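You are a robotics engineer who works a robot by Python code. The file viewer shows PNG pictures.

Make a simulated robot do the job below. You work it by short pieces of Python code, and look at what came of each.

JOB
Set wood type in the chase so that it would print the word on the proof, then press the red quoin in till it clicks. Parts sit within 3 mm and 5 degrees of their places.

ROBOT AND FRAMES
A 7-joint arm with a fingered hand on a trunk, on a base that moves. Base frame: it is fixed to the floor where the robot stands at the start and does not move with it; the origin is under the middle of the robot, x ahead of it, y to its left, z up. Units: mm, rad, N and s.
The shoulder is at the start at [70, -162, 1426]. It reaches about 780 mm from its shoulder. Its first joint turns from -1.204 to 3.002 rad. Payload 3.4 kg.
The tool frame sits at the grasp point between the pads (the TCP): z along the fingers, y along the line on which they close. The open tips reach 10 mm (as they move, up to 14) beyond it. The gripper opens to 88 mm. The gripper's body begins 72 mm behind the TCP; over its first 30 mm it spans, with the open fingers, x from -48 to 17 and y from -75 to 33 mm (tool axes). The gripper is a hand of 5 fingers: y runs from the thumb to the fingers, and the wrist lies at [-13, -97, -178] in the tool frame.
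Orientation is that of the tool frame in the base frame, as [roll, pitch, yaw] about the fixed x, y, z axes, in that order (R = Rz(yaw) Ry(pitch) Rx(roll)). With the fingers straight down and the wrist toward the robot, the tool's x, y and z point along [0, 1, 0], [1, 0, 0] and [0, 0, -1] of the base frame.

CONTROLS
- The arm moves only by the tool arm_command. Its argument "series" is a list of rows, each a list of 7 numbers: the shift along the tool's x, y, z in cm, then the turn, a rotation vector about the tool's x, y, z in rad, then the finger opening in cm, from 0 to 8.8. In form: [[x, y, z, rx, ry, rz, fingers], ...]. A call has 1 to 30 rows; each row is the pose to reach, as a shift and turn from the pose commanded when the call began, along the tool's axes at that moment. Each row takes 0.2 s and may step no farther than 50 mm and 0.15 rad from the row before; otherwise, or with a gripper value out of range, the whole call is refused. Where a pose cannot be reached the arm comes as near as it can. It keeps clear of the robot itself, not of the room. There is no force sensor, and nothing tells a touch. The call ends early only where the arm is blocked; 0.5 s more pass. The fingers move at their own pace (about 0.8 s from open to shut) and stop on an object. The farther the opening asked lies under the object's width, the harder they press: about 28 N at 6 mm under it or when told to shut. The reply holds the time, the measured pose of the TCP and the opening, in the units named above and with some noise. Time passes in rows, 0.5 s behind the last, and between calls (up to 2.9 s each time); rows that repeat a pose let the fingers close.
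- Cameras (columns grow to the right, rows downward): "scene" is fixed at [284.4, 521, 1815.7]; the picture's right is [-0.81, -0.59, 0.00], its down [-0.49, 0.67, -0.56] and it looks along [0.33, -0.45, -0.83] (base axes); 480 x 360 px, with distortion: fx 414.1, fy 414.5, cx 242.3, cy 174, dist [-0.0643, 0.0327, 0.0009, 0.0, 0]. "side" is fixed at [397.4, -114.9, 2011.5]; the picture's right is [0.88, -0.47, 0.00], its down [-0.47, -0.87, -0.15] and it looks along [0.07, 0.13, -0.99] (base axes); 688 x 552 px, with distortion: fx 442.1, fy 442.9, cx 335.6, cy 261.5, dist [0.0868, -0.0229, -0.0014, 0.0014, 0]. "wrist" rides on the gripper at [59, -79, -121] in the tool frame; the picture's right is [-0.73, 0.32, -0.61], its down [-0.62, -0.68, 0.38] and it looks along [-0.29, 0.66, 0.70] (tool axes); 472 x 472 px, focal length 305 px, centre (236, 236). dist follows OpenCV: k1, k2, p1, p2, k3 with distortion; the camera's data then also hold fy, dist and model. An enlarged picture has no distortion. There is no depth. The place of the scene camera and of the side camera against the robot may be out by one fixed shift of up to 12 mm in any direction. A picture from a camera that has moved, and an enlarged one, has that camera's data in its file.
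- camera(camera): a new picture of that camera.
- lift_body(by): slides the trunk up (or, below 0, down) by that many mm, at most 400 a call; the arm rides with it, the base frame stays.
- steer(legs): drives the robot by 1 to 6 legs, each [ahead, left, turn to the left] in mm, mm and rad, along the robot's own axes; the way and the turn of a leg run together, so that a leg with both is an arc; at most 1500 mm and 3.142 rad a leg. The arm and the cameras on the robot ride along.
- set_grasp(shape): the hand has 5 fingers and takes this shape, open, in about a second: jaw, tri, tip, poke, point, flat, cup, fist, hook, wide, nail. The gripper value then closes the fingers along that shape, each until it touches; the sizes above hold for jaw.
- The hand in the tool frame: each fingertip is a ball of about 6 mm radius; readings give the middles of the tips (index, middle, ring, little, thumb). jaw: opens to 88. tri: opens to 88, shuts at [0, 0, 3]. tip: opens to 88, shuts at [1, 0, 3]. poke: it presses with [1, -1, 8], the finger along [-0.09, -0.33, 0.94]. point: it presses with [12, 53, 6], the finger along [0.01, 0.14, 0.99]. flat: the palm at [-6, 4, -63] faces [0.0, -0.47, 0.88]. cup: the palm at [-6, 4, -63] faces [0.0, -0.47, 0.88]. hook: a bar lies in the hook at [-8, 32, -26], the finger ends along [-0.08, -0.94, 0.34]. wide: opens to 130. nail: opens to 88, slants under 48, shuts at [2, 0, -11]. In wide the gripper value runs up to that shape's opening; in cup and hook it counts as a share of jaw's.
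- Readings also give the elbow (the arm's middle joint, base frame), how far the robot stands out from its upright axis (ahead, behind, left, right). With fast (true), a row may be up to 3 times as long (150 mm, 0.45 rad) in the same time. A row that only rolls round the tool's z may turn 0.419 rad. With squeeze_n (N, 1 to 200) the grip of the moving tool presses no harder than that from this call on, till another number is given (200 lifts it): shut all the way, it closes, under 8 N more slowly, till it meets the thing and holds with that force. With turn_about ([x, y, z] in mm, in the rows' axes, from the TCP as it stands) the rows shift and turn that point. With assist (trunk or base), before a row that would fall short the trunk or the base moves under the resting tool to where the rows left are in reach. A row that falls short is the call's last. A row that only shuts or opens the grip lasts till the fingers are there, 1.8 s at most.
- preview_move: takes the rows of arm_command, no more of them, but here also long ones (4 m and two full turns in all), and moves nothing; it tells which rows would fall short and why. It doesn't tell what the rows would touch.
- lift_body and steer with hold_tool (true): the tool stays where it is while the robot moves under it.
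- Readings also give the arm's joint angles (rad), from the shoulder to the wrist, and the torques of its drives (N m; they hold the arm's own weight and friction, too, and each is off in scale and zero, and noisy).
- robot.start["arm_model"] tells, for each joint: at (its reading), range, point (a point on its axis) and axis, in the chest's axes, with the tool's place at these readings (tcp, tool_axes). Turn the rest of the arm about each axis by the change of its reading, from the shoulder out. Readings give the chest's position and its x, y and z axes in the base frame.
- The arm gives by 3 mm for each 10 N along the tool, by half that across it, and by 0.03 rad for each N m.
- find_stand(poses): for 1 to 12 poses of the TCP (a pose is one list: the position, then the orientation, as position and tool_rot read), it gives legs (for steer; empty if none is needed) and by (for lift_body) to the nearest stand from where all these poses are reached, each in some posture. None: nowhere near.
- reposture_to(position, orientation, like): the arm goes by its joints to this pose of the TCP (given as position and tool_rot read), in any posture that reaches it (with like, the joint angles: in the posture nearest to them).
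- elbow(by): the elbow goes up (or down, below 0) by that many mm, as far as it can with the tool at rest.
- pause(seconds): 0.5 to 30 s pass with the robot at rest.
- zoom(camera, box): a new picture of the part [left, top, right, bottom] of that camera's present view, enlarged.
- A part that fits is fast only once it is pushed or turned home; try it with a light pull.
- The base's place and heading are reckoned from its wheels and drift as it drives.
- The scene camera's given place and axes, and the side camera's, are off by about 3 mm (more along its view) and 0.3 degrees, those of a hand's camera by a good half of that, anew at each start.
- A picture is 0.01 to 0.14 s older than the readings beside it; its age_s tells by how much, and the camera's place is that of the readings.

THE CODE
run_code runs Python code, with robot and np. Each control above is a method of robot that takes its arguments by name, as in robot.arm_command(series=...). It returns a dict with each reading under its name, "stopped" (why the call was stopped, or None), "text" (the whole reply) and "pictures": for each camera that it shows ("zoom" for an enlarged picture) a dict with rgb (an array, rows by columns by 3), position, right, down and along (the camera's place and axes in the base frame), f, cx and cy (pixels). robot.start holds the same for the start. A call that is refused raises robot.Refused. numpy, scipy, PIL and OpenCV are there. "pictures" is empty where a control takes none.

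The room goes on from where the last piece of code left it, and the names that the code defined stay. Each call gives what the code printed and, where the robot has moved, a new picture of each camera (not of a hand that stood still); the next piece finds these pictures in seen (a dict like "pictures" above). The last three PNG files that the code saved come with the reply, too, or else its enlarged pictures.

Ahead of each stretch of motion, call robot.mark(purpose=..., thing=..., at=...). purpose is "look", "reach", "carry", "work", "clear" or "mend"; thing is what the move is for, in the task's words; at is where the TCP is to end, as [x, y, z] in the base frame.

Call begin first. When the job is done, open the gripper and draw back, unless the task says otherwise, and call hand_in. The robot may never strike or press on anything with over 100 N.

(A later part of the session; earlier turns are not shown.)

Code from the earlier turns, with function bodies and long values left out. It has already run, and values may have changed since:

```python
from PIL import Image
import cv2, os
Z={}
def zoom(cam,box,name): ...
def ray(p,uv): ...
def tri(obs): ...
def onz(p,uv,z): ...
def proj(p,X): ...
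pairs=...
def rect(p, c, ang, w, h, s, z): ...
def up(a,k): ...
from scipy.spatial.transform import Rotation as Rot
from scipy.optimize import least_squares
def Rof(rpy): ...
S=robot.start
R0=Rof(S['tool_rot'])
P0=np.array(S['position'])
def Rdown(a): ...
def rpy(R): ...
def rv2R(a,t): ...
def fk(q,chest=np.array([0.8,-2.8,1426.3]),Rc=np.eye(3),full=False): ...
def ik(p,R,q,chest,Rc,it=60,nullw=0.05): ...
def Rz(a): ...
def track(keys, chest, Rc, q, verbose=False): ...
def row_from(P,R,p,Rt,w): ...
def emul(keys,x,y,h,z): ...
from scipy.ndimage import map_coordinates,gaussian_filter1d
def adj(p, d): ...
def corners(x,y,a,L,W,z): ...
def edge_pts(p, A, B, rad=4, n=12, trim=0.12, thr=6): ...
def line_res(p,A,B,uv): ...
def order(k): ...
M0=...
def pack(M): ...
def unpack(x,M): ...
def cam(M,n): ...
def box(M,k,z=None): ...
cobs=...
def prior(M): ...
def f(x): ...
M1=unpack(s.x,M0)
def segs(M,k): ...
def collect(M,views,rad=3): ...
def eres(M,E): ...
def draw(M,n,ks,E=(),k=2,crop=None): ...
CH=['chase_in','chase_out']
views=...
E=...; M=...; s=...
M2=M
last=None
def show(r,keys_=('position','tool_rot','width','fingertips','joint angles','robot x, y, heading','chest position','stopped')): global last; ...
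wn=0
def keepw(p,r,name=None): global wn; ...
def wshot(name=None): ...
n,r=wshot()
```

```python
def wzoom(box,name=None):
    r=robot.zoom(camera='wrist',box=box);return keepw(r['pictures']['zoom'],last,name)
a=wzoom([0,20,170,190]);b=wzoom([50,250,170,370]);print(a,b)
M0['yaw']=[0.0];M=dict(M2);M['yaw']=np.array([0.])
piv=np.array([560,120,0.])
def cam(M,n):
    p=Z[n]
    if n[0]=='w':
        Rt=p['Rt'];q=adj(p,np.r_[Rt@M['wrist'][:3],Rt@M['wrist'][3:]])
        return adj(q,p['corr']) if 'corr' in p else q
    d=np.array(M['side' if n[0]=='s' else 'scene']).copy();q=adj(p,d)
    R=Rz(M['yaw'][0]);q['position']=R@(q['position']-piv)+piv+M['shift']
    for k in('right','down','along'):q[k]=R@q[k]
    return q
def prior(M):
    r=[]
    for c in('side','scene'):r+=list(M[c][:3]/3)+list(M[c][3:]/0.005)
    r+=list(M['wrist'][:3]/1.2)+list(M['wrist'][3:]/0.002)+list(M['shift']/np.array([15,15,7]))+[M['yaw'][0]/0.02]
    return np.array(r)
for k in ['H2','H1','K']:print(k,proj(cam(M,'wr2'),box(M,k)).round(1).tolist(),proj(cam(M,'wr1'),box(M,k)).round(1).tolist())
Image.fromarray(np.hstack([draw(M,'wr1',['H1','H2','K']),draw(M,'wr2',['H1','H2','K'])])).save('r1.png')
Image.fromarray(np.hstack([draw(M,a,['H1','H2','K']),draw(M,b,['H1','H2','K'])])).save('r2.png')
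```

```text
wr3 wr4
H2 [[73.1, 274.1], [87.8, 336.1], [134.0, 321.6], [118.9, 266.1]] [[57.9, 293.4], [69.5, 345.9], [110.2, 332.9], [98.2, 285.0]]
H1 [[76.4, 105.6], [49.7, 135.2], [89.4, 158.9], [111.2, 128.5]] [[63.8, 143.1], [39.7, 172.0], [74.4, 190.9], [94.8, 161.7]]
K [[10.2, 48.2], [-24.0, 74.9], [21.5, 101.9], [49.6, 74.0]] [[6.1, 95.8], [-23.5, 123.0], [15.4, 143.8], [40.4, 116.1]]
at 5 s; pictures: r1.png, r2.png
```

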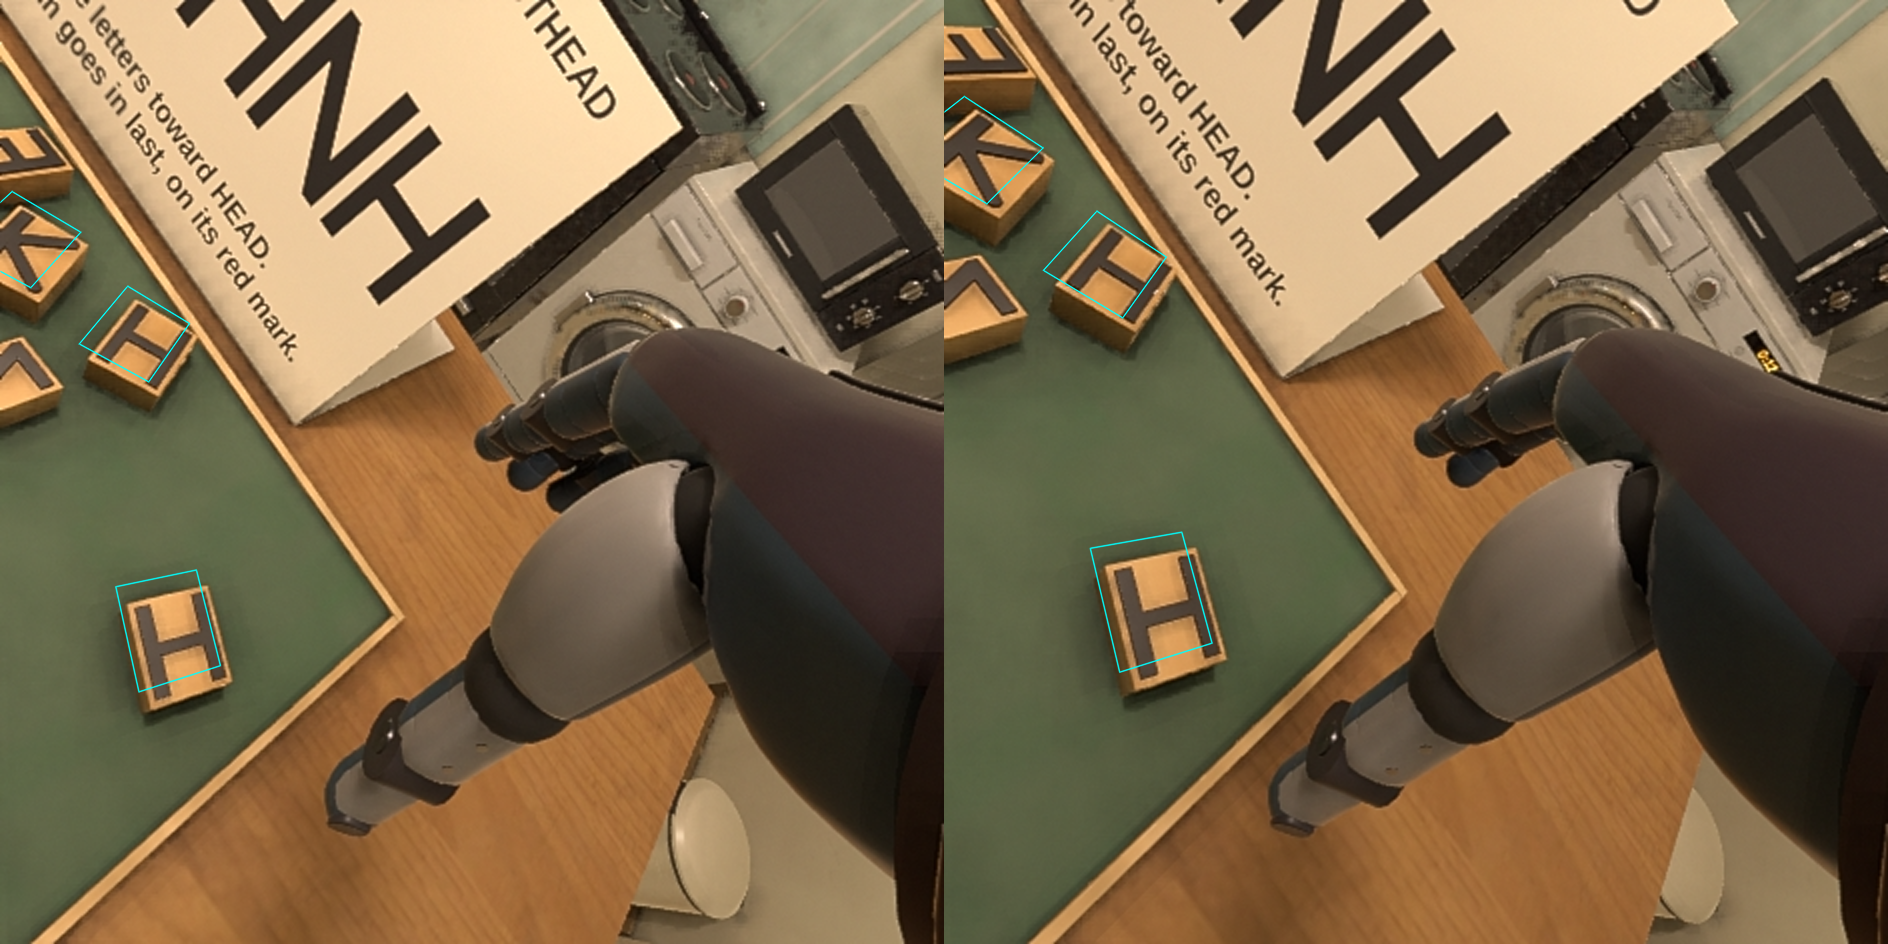

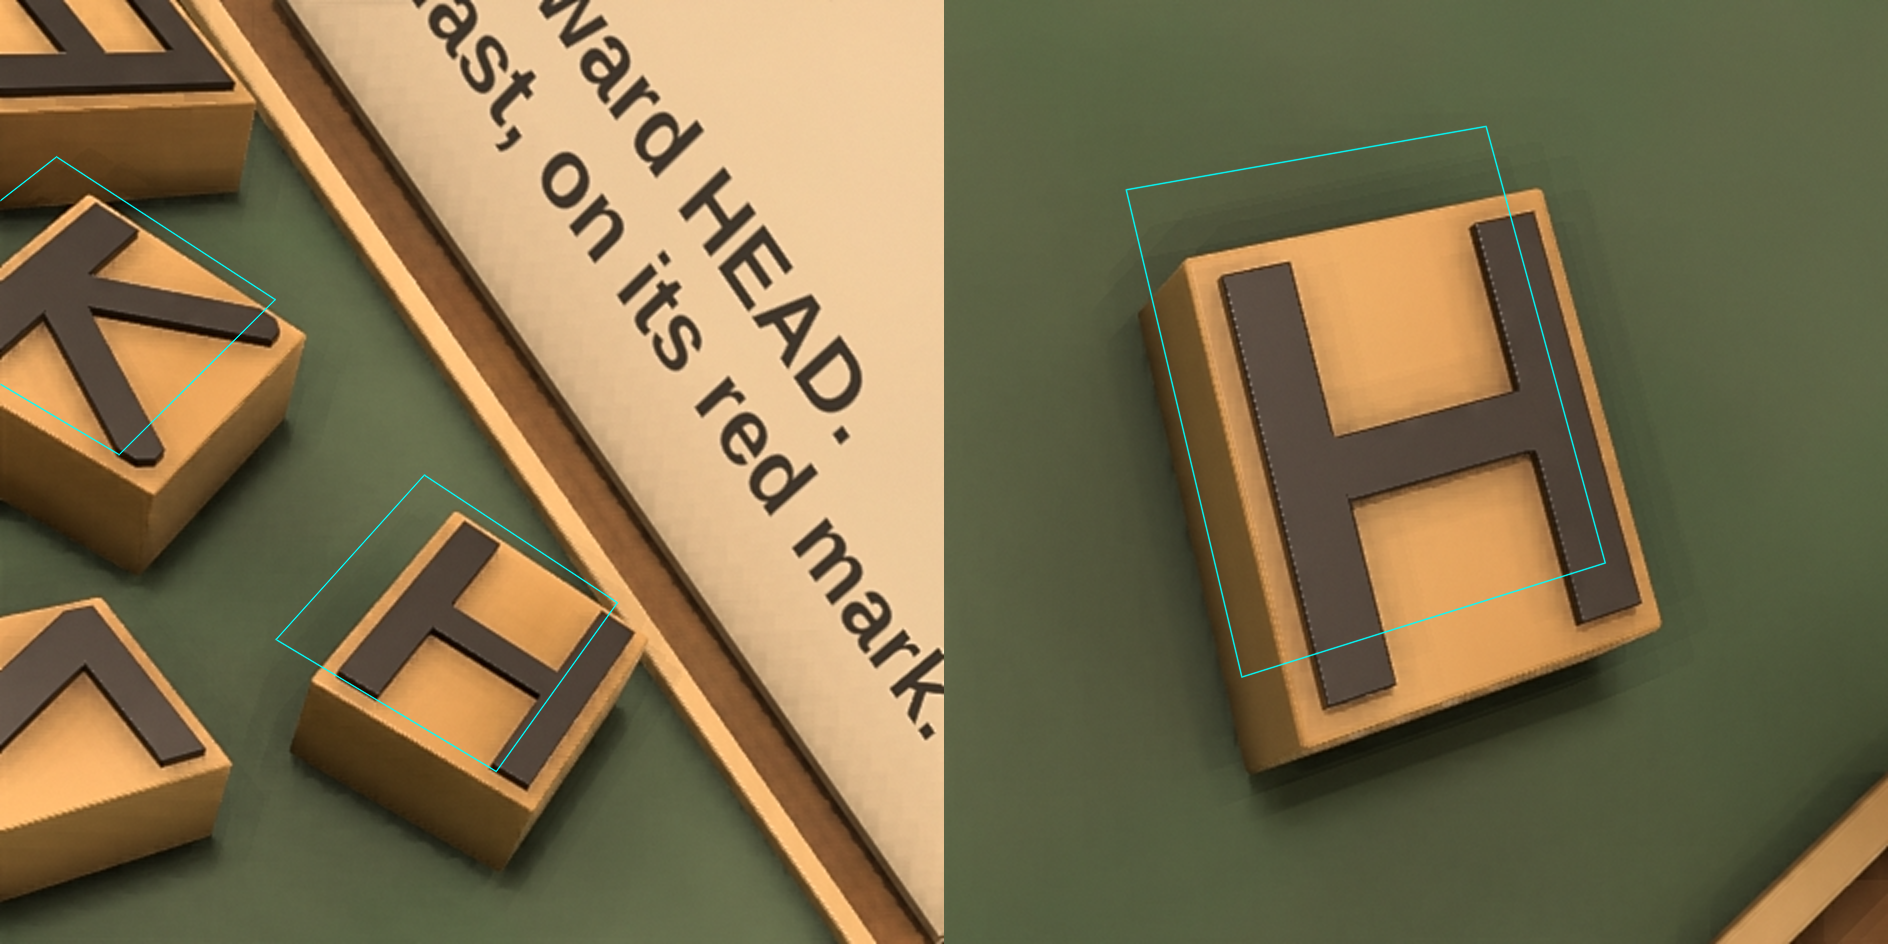

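```python
for n in('wr2','wr3','wr4'):print(Z[n]['position'],Z[n]['along'])
cobs0=list(cobs)
def addc(n,k,uvs,t='t',sc=2,off=0):
    for i,uv in uvs.items():cobs.append((k,i,t,n,((uv[0]-off)/sc,uv[1]/sc)))
addc('wr3','K',{0:(89,194),3:(306,336),2:(154,494)});addc('wr3','K',{2:(138,574)},'b')
addc('wr3','H1',{0:(457,511),3:(649,637),2:(532,810),1:(311,680)});addc('wr3','H1',{2:(501,872),1:(290,751)},'b')
addc('wr4','H2',{0:(1186,258),3:(1541,188),2:(1662,626),1:(1300,751)},off=944);addc('wr4','H2',{0:(1139,315),1:(1249,773)},'b',off=944)
addc('wr1','H2',{0:(127,600),3:(208,586),2:(231,682),1:(148,710)})
addc('wr1','H1',{0:(138,299),3:(197,337),2:(158,395),1:(89,358)})
def fc(M):
    cs={n:cam(M,n) for n in set(o[3] for o in cobs)};r=[]
    for k,i,t,n,uv in cobs:
        r+=list(proj(cs[n],box(M,k,{'t':None,'b':M['zf'][0],'bed':M['chd'][4]}[t])[i])[0]-uv)
    return np.array(r)/1.2
def solve(M,E,wc=0.5,we=1/3.):
    def f2(x):
        Mx=unpack(x,M0);return np.r_[np.concatenate(eres(Mx,E))*we if E else [],fc(Mx)*wc,prior(Mx)]
    s=least_squares(f2,pack(M),loss='soft_l1',f_scale=1.0,x_scale='jac');return unpack(s.x,M0),s
M,s=solve(M,[],wc=1)
for k,v in M.items():print(k,v)
print(fc(M)[-40:].round(1))
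```

```text
[ 553.3  -46.2 1178.1] [ 0.711 -0.099 -0.696]
[ 553.3  -46.2 1178.1] [ 0.711 -0.099 -0.696]
[ 553.3  -46.2 1178.1] [ 0.711 -0.099 -0.696]
Sig [551.143 271.968  -0.052  32.709]
K [721.191 157.05    0.5    35.368]
H1 [739.046  87.3     0.467  37.028]
H2 [651.27  -54.224   1.128  37.218]
N [517.54  -58.334  -0.19   39.576]
Q [619.144 268.088   1.354  18.734]
ch [555.75  107.695  -0.084]
L [49.67]
LQ [50.235]
zt [919.857]
zq [919.221]
zf [900.02]
chd [ 50.716 207.197  15.346 916.656 905.999]
side [ 1.058  0.818 -2.97   0.002  0.001  0.001]
scene [-0.96  -1.09   3.321 -0.012  0.004 -0.003]
wrist [ 0.04  -0.002  0.019 -0.     0.    -0.   ]
shift [ 2.093 -6.393  0.631]
yaw [-0.001]
[-0.2  0.7 -0.2  0.9 -0.4  0.1  0.5 -0.1 -0.6 -0.7 -0.2 -0.7 -0.3  0.9  0.3  0.9 -0.1  0.5  0.9 -1.2 -0.1 -1.3 -0.8  0.7  0.5  0.8  0.2 -0.8  0.6 -0.9  1.5
 -1.2 -0.1 -0.3  0.9 -0.7  0.6 -0.3  0.6 -0.5]
at 5 s; pictures: none, as the robot has not moved
```

```python
from scipy.interpolate import BSpline
from scipy.spatial.transform import Slerp
C=dict(P=np.array(last['position']),R=Rof(last['tool_rot']),w=88.)
LOG=[]
def meas(r=None):
    r=r or last;return np.array(r['position']),Rof(r['tool_rot'])
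def head(R):return np.degrees(np.arctan2(R[1,1],R[0,1]))
def bez(ctrl,t):
    ctrl=np.array(ctrl,float);k=min(3,len(ctrl)-1);n=len(ctrl)
    kn=np.r_[[0]*k,np.linspace(0,1,n-k+1),[1]*k];return BSpline(kn,ctrl,k)(t)
def plan(vias,p,R,w=None,v=42,vr=0.13,turn=None,ease=(1,1),wspan=(0,1),rspan=(0,1),nmin=1):
    # smooth path of commanded poses from C through control points vias to (p,R)
    t=np.linspace(0,1,400);Pp=bez([C['P']]+list(vias)+[p],t)
    s=np.r_[0,np.cumsum(np.linalg.norm(np.diff(Pp,axis=0),axis=1))];u=s/s[-1] if s[-1]>1e-6 else t
    rv=Rot.from_matrix(R@C['R'].T).as_rotvec()
    sm=lambda x:(lambda y:0.5*y+0.5*y*y*(3-2*y))(np.clip(x,0,1))
    ur=sm((u-rspan[0])/(rspan[1]-rspan[0]))
    cost=np.r_[0,np.cumsum(np.maximum(np.diff(s)/v,np.diff(ur)*np.linalg.norm(rv)/vr))]+t*1e-6
    T=cost[-1];n=max(nmin,int(np.ceil(T+0.7*ease[0]+1.0*ease[1])) if T>1 else int(np.ceil(T)))
    wt=np.ones(n)
    if n>2:
        if ease[0]:wt[0]=0.4
        if ease[1]:wt[-1]=0.3;wt[-2]=0.75
    cs=np.cumsum(wt)/wt.sum()*T;out=[];w=C['w'] if w is None else w
    for c in cs:
        pp=np.array([np.interp(c,cost,Pp[:,i]) for i in range(3)]);uu=np.interp(c,cost,u)
        out.append((pp,Rot.from_rotvec(rv*np.interp(c,cost,ur)).as_matrix()@C['R'],C['w']+(w-C['w'])*np.clip((uu-wspan[0])/(wspan[1]-wspan[0]),0,1)))
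    return out
def rows_of(path):return [[float(x) for x in row_from(C['P'],C['R'],p,R,w)] for p,R,w in path]
def run(path,check=True,**kw):
    rows=rows_of(path)
    if check:
        tx=robot.preview_move(series=rows)['text']
        if not tx.startswith('every'):print('NOT RUN',tx);return None
    r=robot.arm_command(series=rows,**kw)
    C['P'],C['R'],C['w']=np.array(path[-1][0]),path[-1][1],path[-1][2]
    show(r,('position','width','fingertips','joint angles','joint torques','chest position','stopped'))
    P,R=meas();print('rows',len(rows),'head',round(head(R),2),'meas-cmd',(P-C['P']).round(2),Rot.from_matrix(R@C['R'].T).as_rotvec().round(4),'tilt',R[:2,2].round(4))
    LOG.append((dict(C),{k:v for k,v in r.items() if k!='pictures'}))
    if r['stopped']:print(r['text'])
    return r
def bias():
    P,R=meas();return P-C['P'],R@C['R'].T
def tgt(p,R):
    b,B=bias();return np.array(p,float)-b,B.T@R
sx,sy,sa,_=M['Sig']
robot.mark(purpose='reach',thing='type Σ',at=[sx,sy,958])
path=plan([(590,120,1030),(sx,sy-10,1000)],(sx,sy,958),Rdown(np.degrees(sa)),64)
r=run(path)
n,_=wshot();print(n)
Image.fromarray(draw(M,n,['Sig','Q','K','H1']+CH)).save('r1.png')
```

```text
position [550.8, 274.4, 958.2]
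width 66.0
fingertips [[6.7, 38.0, 3.9], [-7.3, 38.5, 4.1], [-20.9, -6.3, -45.8], [-30.9, -7.3, -52.1], [0.0, -39.2, 2.4]]
joint angles [1.368, 0.368, -2.203, 1.943, 0.522, -1.415, 2.307]
joint torques [11.56, -0.27, 4.3, 1.0, -0.46, -0.36, -0.21]
chest position [119.2, 207.2, 1361.1]
stopped None
rows 11 head -2.91 meas-cmd [-0.34  2.43  0.2 ] [-0.    -0.002  0.001] tilt [ 0.002 -0.   ]
wr5
at 8 s; pictures: scene, wrist, side, r1.png
```

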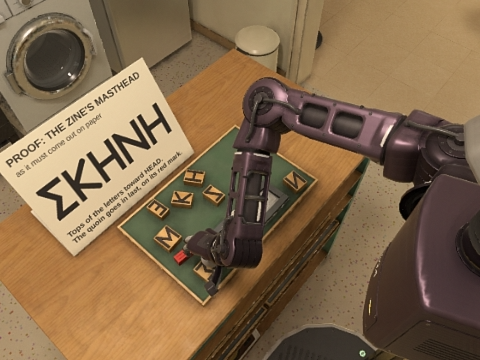

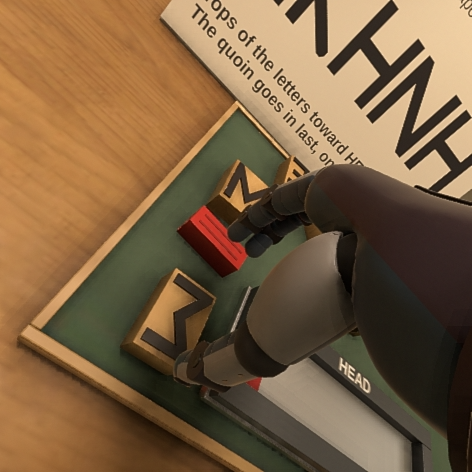

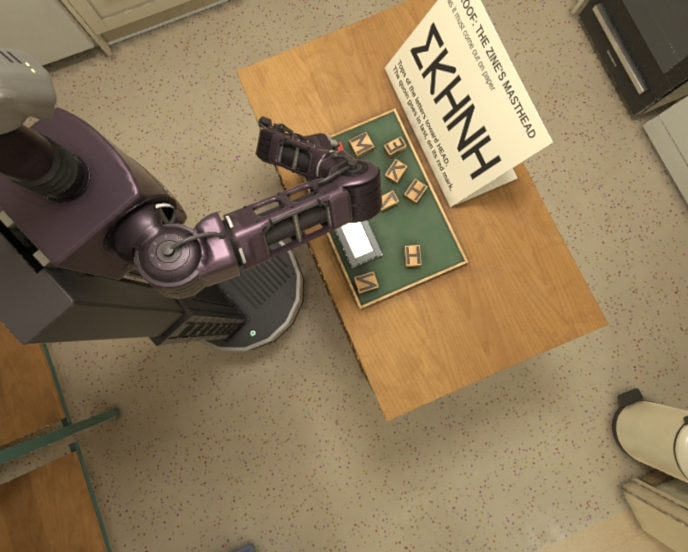

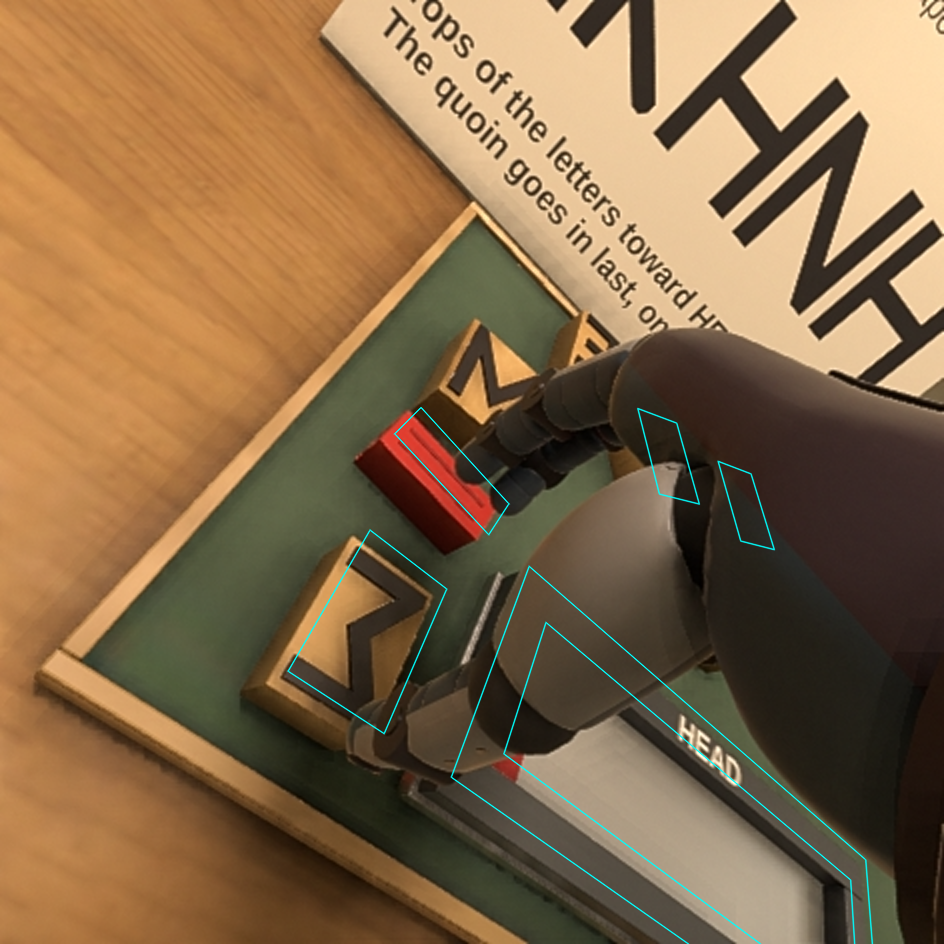

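```python
a=wzoom([110,190,280,380]);b=wzoom([180,290,440,472]);print(a,b)
Image.fromarray(np.hstack([up(Z[a]['rgb'],2),up(Z[b]['rgb'],2)])).save('r1.png')
for k in ['Sig','Q']:print(k,(proj(cam(M,a),box(M,k))*2).round().tolist())
for k in CH:print(k,(proj(cam(M,b),box(M,k))*2+[944,0]).round().tolist())
print(proj(cam(M,a),Z[a]['tips']@Z[a]['Rt'].T+Z[a]['P'])*2)
```

```text
wr6 wr7
Sig [[423.0, 373.0], [219.0, 724.0], [458.0, 878.0], [613.0, 519.0]]
Q [[484.0, 134.0], [717.0, 385.0], [767.0, 308.0], [549.0, 68.0]]
chase_in [[1282.0, 360.0], [1205.0, 599.0], [1850.0, 1077.0], [1835.0, 828.0]]
chase_out [[1251.0, 258.0], [1110.0, 641.0], [1894.0, 1192.0], [1862.0, 791.0]]
[[ 660.023  235.865]
 [ 744.942  305.527]
 [1095.637  588.196]
 [1238.024  650.773]
 [ 429.938  900.086]]
at 8 s; pictures: r1.png
```

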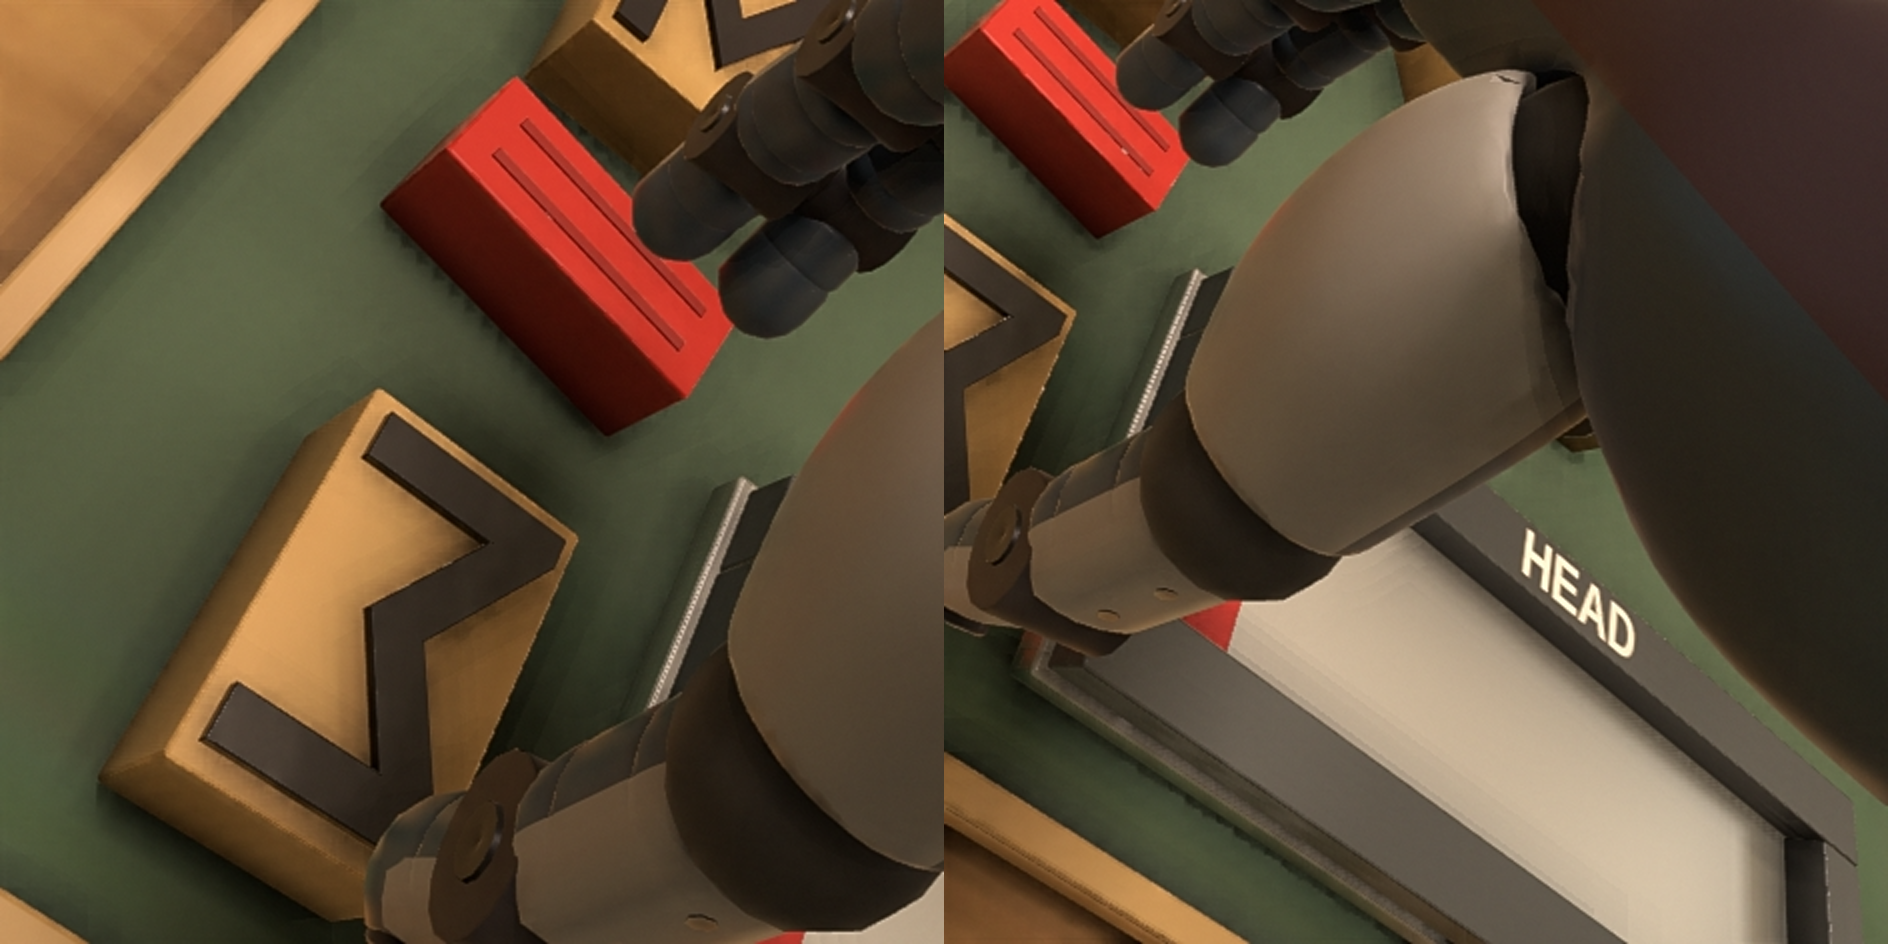

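```python
addc('wr6','Sig',{0:(379,388),1:(165,751),3:(579,539)});addc('wr6','Sig',{0:(305,439),1:(98,779)},'b')
addc('wr6','Q',{0:(446,149),3:(517,77),1:(687,397)});addc('wr6','Q',{0:(380,205),1:(609,436)},'b')
addc('wr7','chase_in',{3:(1823,840)},off=944);addc('wr7','chase_in',{3:(1785,836)},'bed',off=944);addc('wr7','chase_out',{3:(1853,804)},off=944)
M,s=solve(M,[],wc=1)
for k,v in M.items():print(k,v)
print(fc(M)[-66:].round(1))
Image.fromarray(np.hstack([draw(M,a,['Sig','Q']+CH),draw(M,b,['Sig','Q']+CH)])).save('r1.png')
```

```text
Sig [547.755 275.879  -0.04   33.381]
K [721.221 161.443   0.509  35.778]
H1 [739.923  91.058   0.476  37.449]
H2 [652.302 -52.88    1.137  37.638]
N [517.074 -58.434  -0.18   39.998]
Q [616.656 272.664   1.37   19.166]
ch [554.096 109.829  -0.074]
L [50.198]
LQ [50.61]
zt [916.538]
zq [915.931]
zf [896.152]
chd [ 51.345 209.433  15.531 913.297 903.114]
side [ 1.091 -0.101 -1.629 -0.001 -0.001  0.   ]
scene [-1.276 -0.036  4.166 -0.008  0.003 -0.002]
wrist [ 0.738  0.09   0.167  0.     0.    -0.008]
shift [-3.826 -3.536  8.729]
yaw [0.008]
[-0.4  0.7 -0.3  0.8 -0.4  0.   0.5 -0.1 -0.8 -0.4 -0.3 -0.3 -0.1  1.   0.4  1.  -0.   0.2  1.2 -1.4 -0.2 -0.9 -0.9  0.7  0.7  0.7  0.4 -1.   0.9 -1.1  1.7
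 -1.3 -0.1 -0.6  1.1 -1.   0.8 -0.6  0.7 -0.9  0.3  0.7 -0.2  0.6 -0.6 -0.4  1.6 -1.  -0.1 -0.3  0.6 -1.  -0.4  0.3 -0.3  0.4  0.5 -1.2 -0.1  0.3  0.4  0.3
 -0.4  0.6 -0.3 -0.4]
at 8 s; pictures: r1.png
```

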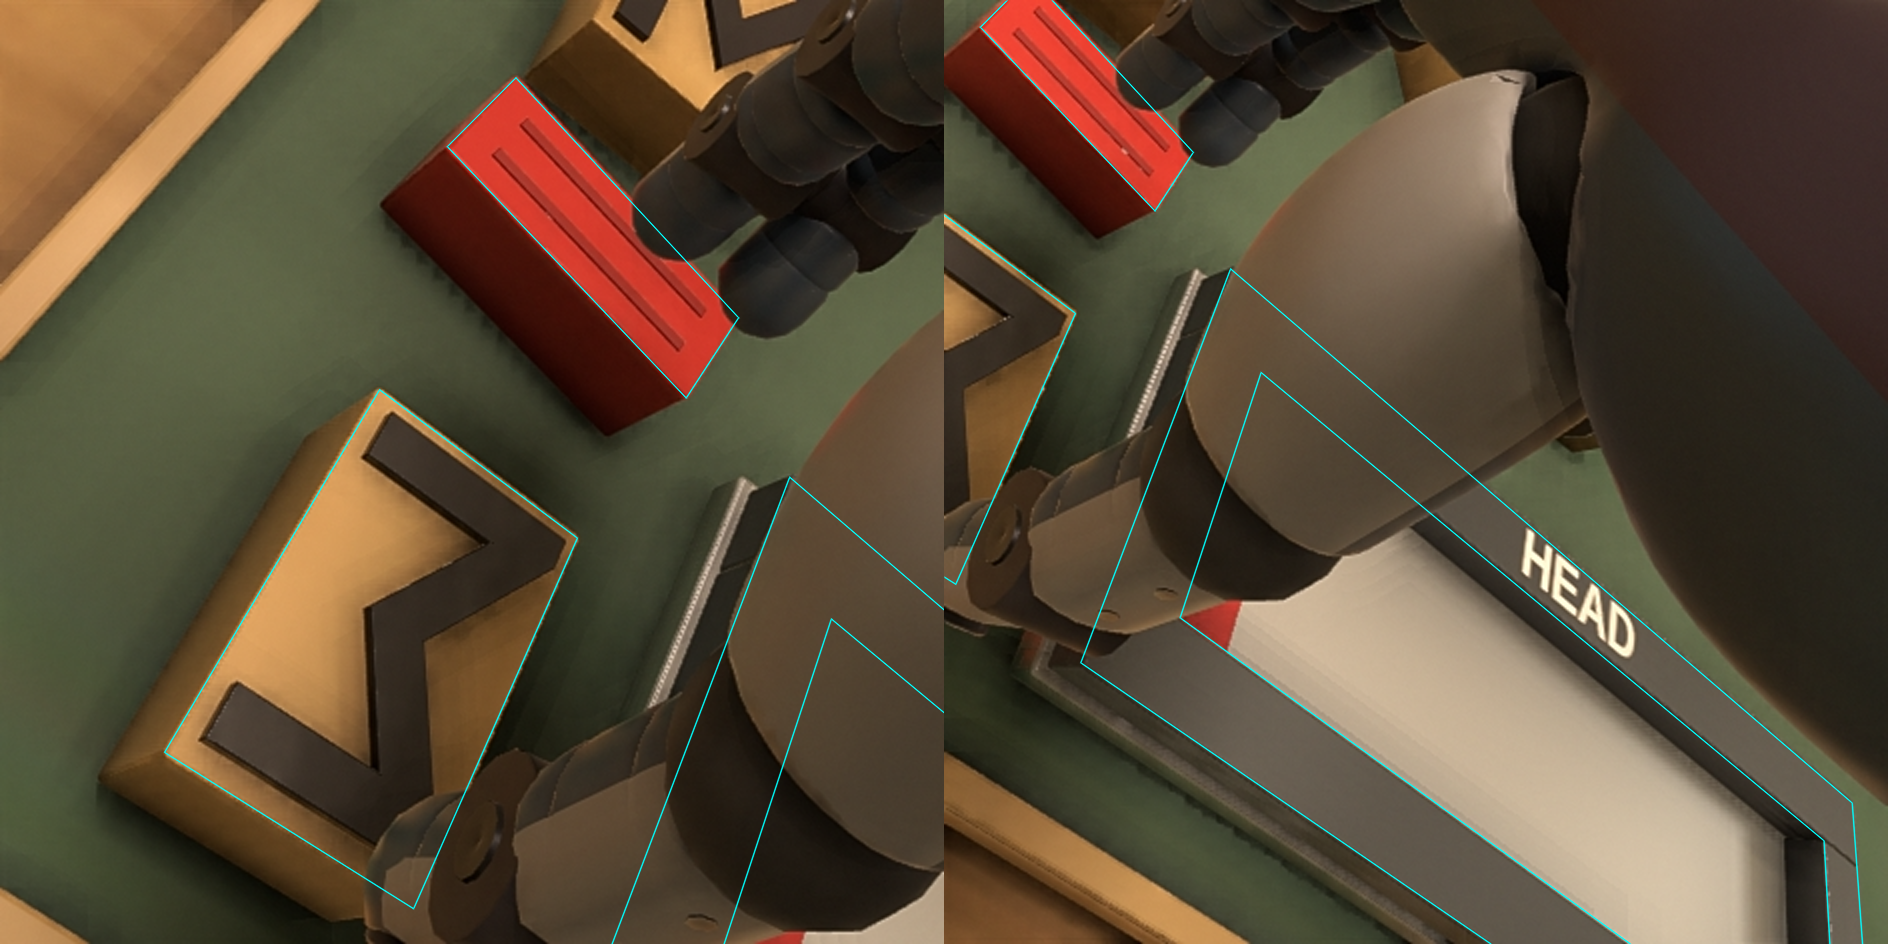

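```python
sx,sy,sa,_=M['Sig']
robot.mark(purpose='reach',thing='type Σ',at=[sx,sy,915.5])
p,R=tgt((sx+0.3,sy,915.5),Rdown(np.degrees(sa)))
path=plan([p+[0,0,22]],p,R,62,v=20)
r=run(path)
a=wzoom([140,170,330,390]);print(a)
Image.fromarray(draw(M,a,['Sig','Q']+CH)).save('r1.png')
zoom('scene',[170,235,250,295],'c8')
Image.fromarray(draw(M,'c8',['Sig'])).save('r2.png')
```

```text
position [548.5, 274.0, 916.2]
width 64.2
fingertips [[6.9, 37.1, 4.0], [-6.9, 36.9, 3.2], [-20.9, -6.3, -45.8], [-30.8, -6.5, -51.4], [0.7, -37.9, 3.2]]
joint angles [1.274, 0.333, -2.236, 1.822, 0.445, -1.356, 2.327]
joint torques [12.0, 0.81, 4.01, 1.07, -0.45, -0.39, -0.19]
chest position [119.2, 207.4, 1361.1]
stopped None
rows 4 head -2.45 meas-cmd [0.1  0.55 0.9 ] [-0.    -0.004 -0.002] tilt [ 0.003 -0.   ]
wr8
c8 (358, 480, 3) 2446.7 432.1 -360.5
at 9 s; pictures: scene, wrist, side, r1.png, r2.png
```

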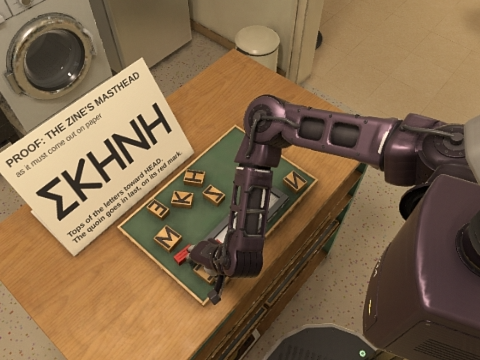

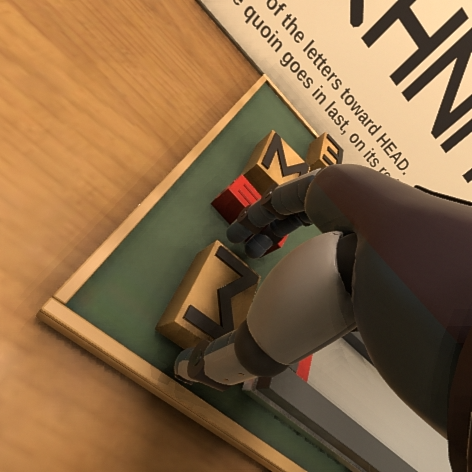

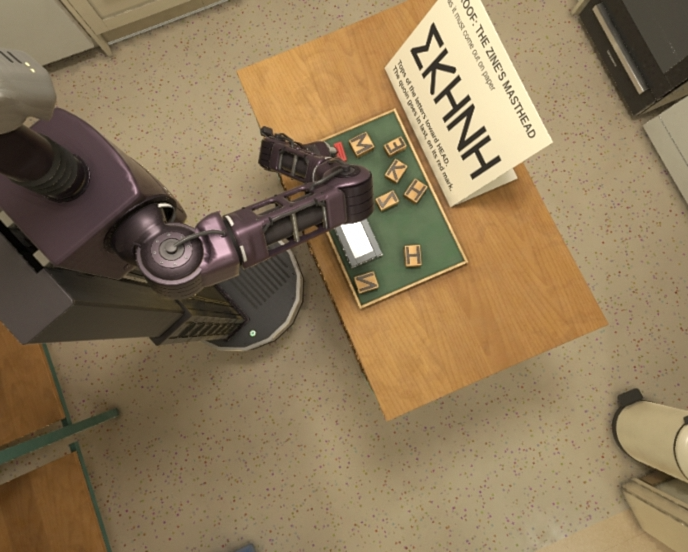

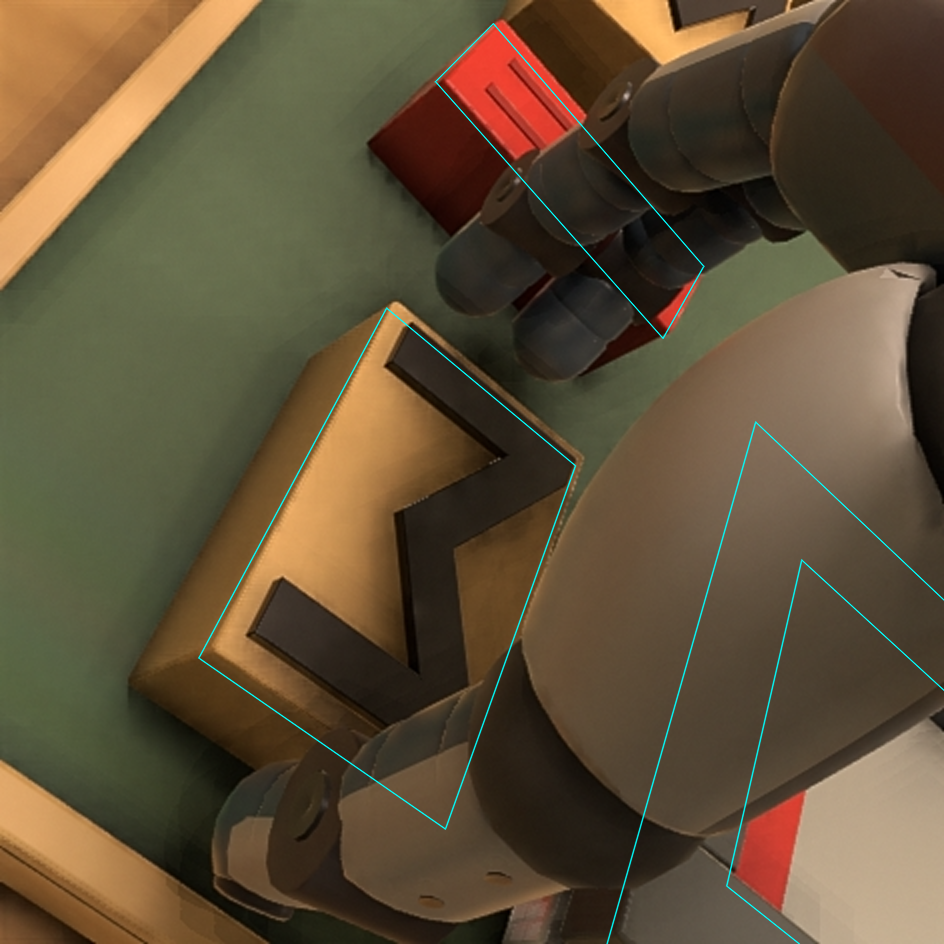

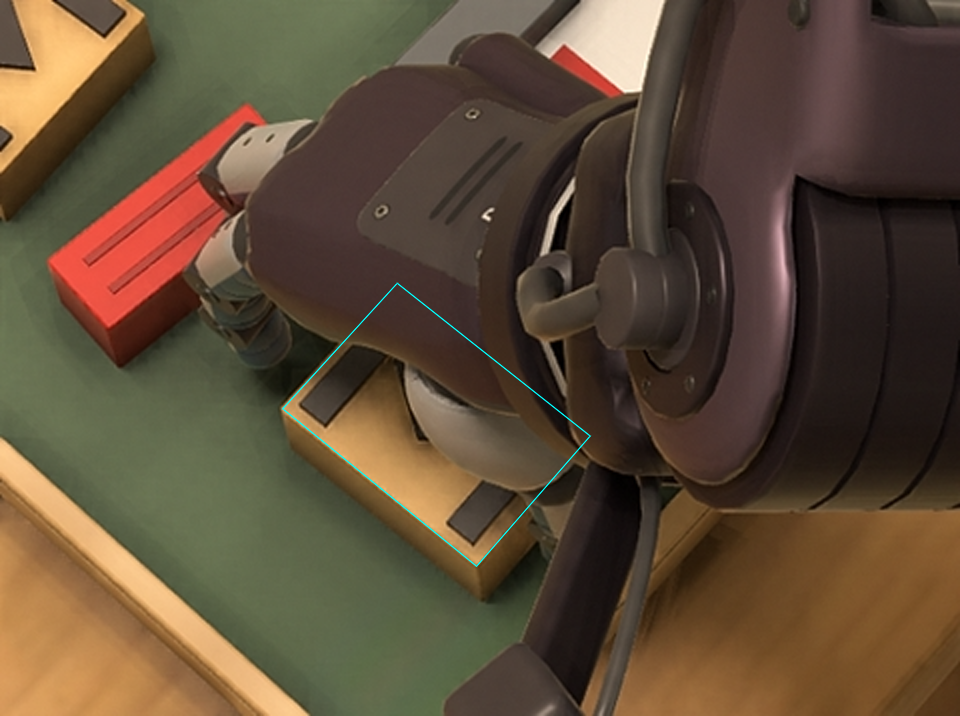

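```python
def localize(n,pts3,uvs,sig_t=3,sig_r=0.004):
    Z[n].pop('corr',None);base=cam(M,n);P=Z[n]['P']
    def mk(d):
        R=Rot.from_rotvec(d[3:]).as_matrix();return np.r_[R@(base['position']-P)+P+d[:3]-base['position'],d[3:]]
    def f(d):return np.r_[(proj(adj(base,mk(d)),pts3)-uvs).ravel()/0.7,d[:3]/sig_t,d[3:]/sig_r]
    s=least_squares(f,np.zeros(6),loss='soft_l1');Z[n]['corr']=mk(s.x);return s.x,s.fun
B=box(M,'Sig');Bb=box(M,'Sig',M['zf'][0]);Q=box(M,'Q');Qb=box(M,'Q',M['zf'][0])
d,res=localize('wr8',np.array([B[0],B[1],B[3],Bb[0],Bb[1],Q[0],Q[3],Qb[0]]),np.array([(395,300),(208,650),(585,457),(309,358),(130,683),(441,77),(501,18),(367,146)])/2)
print(d,res.round(1))
X,e=tri([(cam(M,'wr8'),np.array([481,270])/2),(cam(M,'c8'),np.array([263,340])/2)]);print(X,e)
print(Z['wr8']['tips']@Z['wr8']['Rt'].T+Z['wr8']['P']+d[:3])
T=Z['wr8']['tips']@Z['wr8']['Rt'].T+Z['wr8']['P']+d[:3]
print(proj(cam(M,'wr8'),T)*2,proj(cam(M,'c8'),T)*2)
for i in range(3):
    r=robot.camera(camera='wrist');print(r['pictures']['wrist']['position'])
```

```text
[-1.289  0.436 -0.605  0.006  0.001 -0.001] [-0.   0.9  1.6 -1.3 -0.9  0.7  1.3  0.1 -3.5  0.7  1.  -0.5 -0.9  0.4 -0.1 -3.8 -0.4  0.1 -0.2  1.4  0.2 -0.2]
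[585.005 283.491 918.644] [np.float64(0.1684807268352227), np.float64(0.1684807268351976)]
[[584.582 279.742 911.691]
 [583.79  265.964 912.491]
 [539.904 253.83  961.379]
 [539.266 243.948 966.978]
 [509.384 276.757 912.297]]
[[468.645 308.144]
 [544.555 369.017]
 [850.841 615.442]
 [968.734 664.117]
 [266.788 867.915]] [[280.842 340.028]
 [328.533 287.958]
 [527.323 267.858]
 [561.306 218.408]
 [589.277 547.793]]
[ 473.4  335.3 1037.8]
[ 473.4  335.3 1037.8]
[ 473.4  335.3 1037.8]
at 9 s; pictures: none, as the robot has not moved
```

```python
a=wzoom([215,200,295,280]);b=wzoom([160,325,240,405])
def circ(n,p,k=2):
    im=up(Z[n]['rgb'],k).copy();T=Z[n]['tips']@Z[n]['Rt'].T+Z[n]['P']
    for X in T[[0,1,4]]:
        u=proj(p,X)[0]*k;r=6/np.linalg.norm(X-p['position'])*p['f']*k
        cv2.circle(im,tuple(u.round().astype(int)),int(r),(0,255,255),1);cv2.circle(im,tuple(u.round().astype(int)),2,(0,255,255),-1)
        print(n,u,r)
    return im
Image.fromarray(np.hstack([circ(a,Z[a]),circ(b,Z[b])])).save('r1.png')
Z['w1']['tips']=np.array(S['fingertips']);Z['w1']['Rt']=R0;Z['w1']['P']=P0
Image.fromarray(np.hstack([circ('w1',Z['w1']),circ('wr6',Z['wr6'])])).save('r2.png')
```

```text
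wr9 [203.121 466.977] 121.70635442423378
wr9 [411.934 634.147] 119.17257102814996
wr9 [-348.554 2002.905] 151.0731667428573
wr10 [  852.121 -1008.023] 121.70635442423378
wr10 [1060.934 -840.853] 119.17257102814996
wr10 [300.446 527.905] 151.0731667428573
w1 [380.491 255.047] 33.1155673530655
w1 [436.074 299.439] 32.16834972185537
w1 [163.417 825.893] 44.24892509074466
wr6 [659.746 235.022] 50.882697685227484
wr6 [744.649 304.714] 49.51327192471991
wr6 [429.355 898.971] 63.76732278648184
at 9 s; pictures: r1.png, r2.png
```

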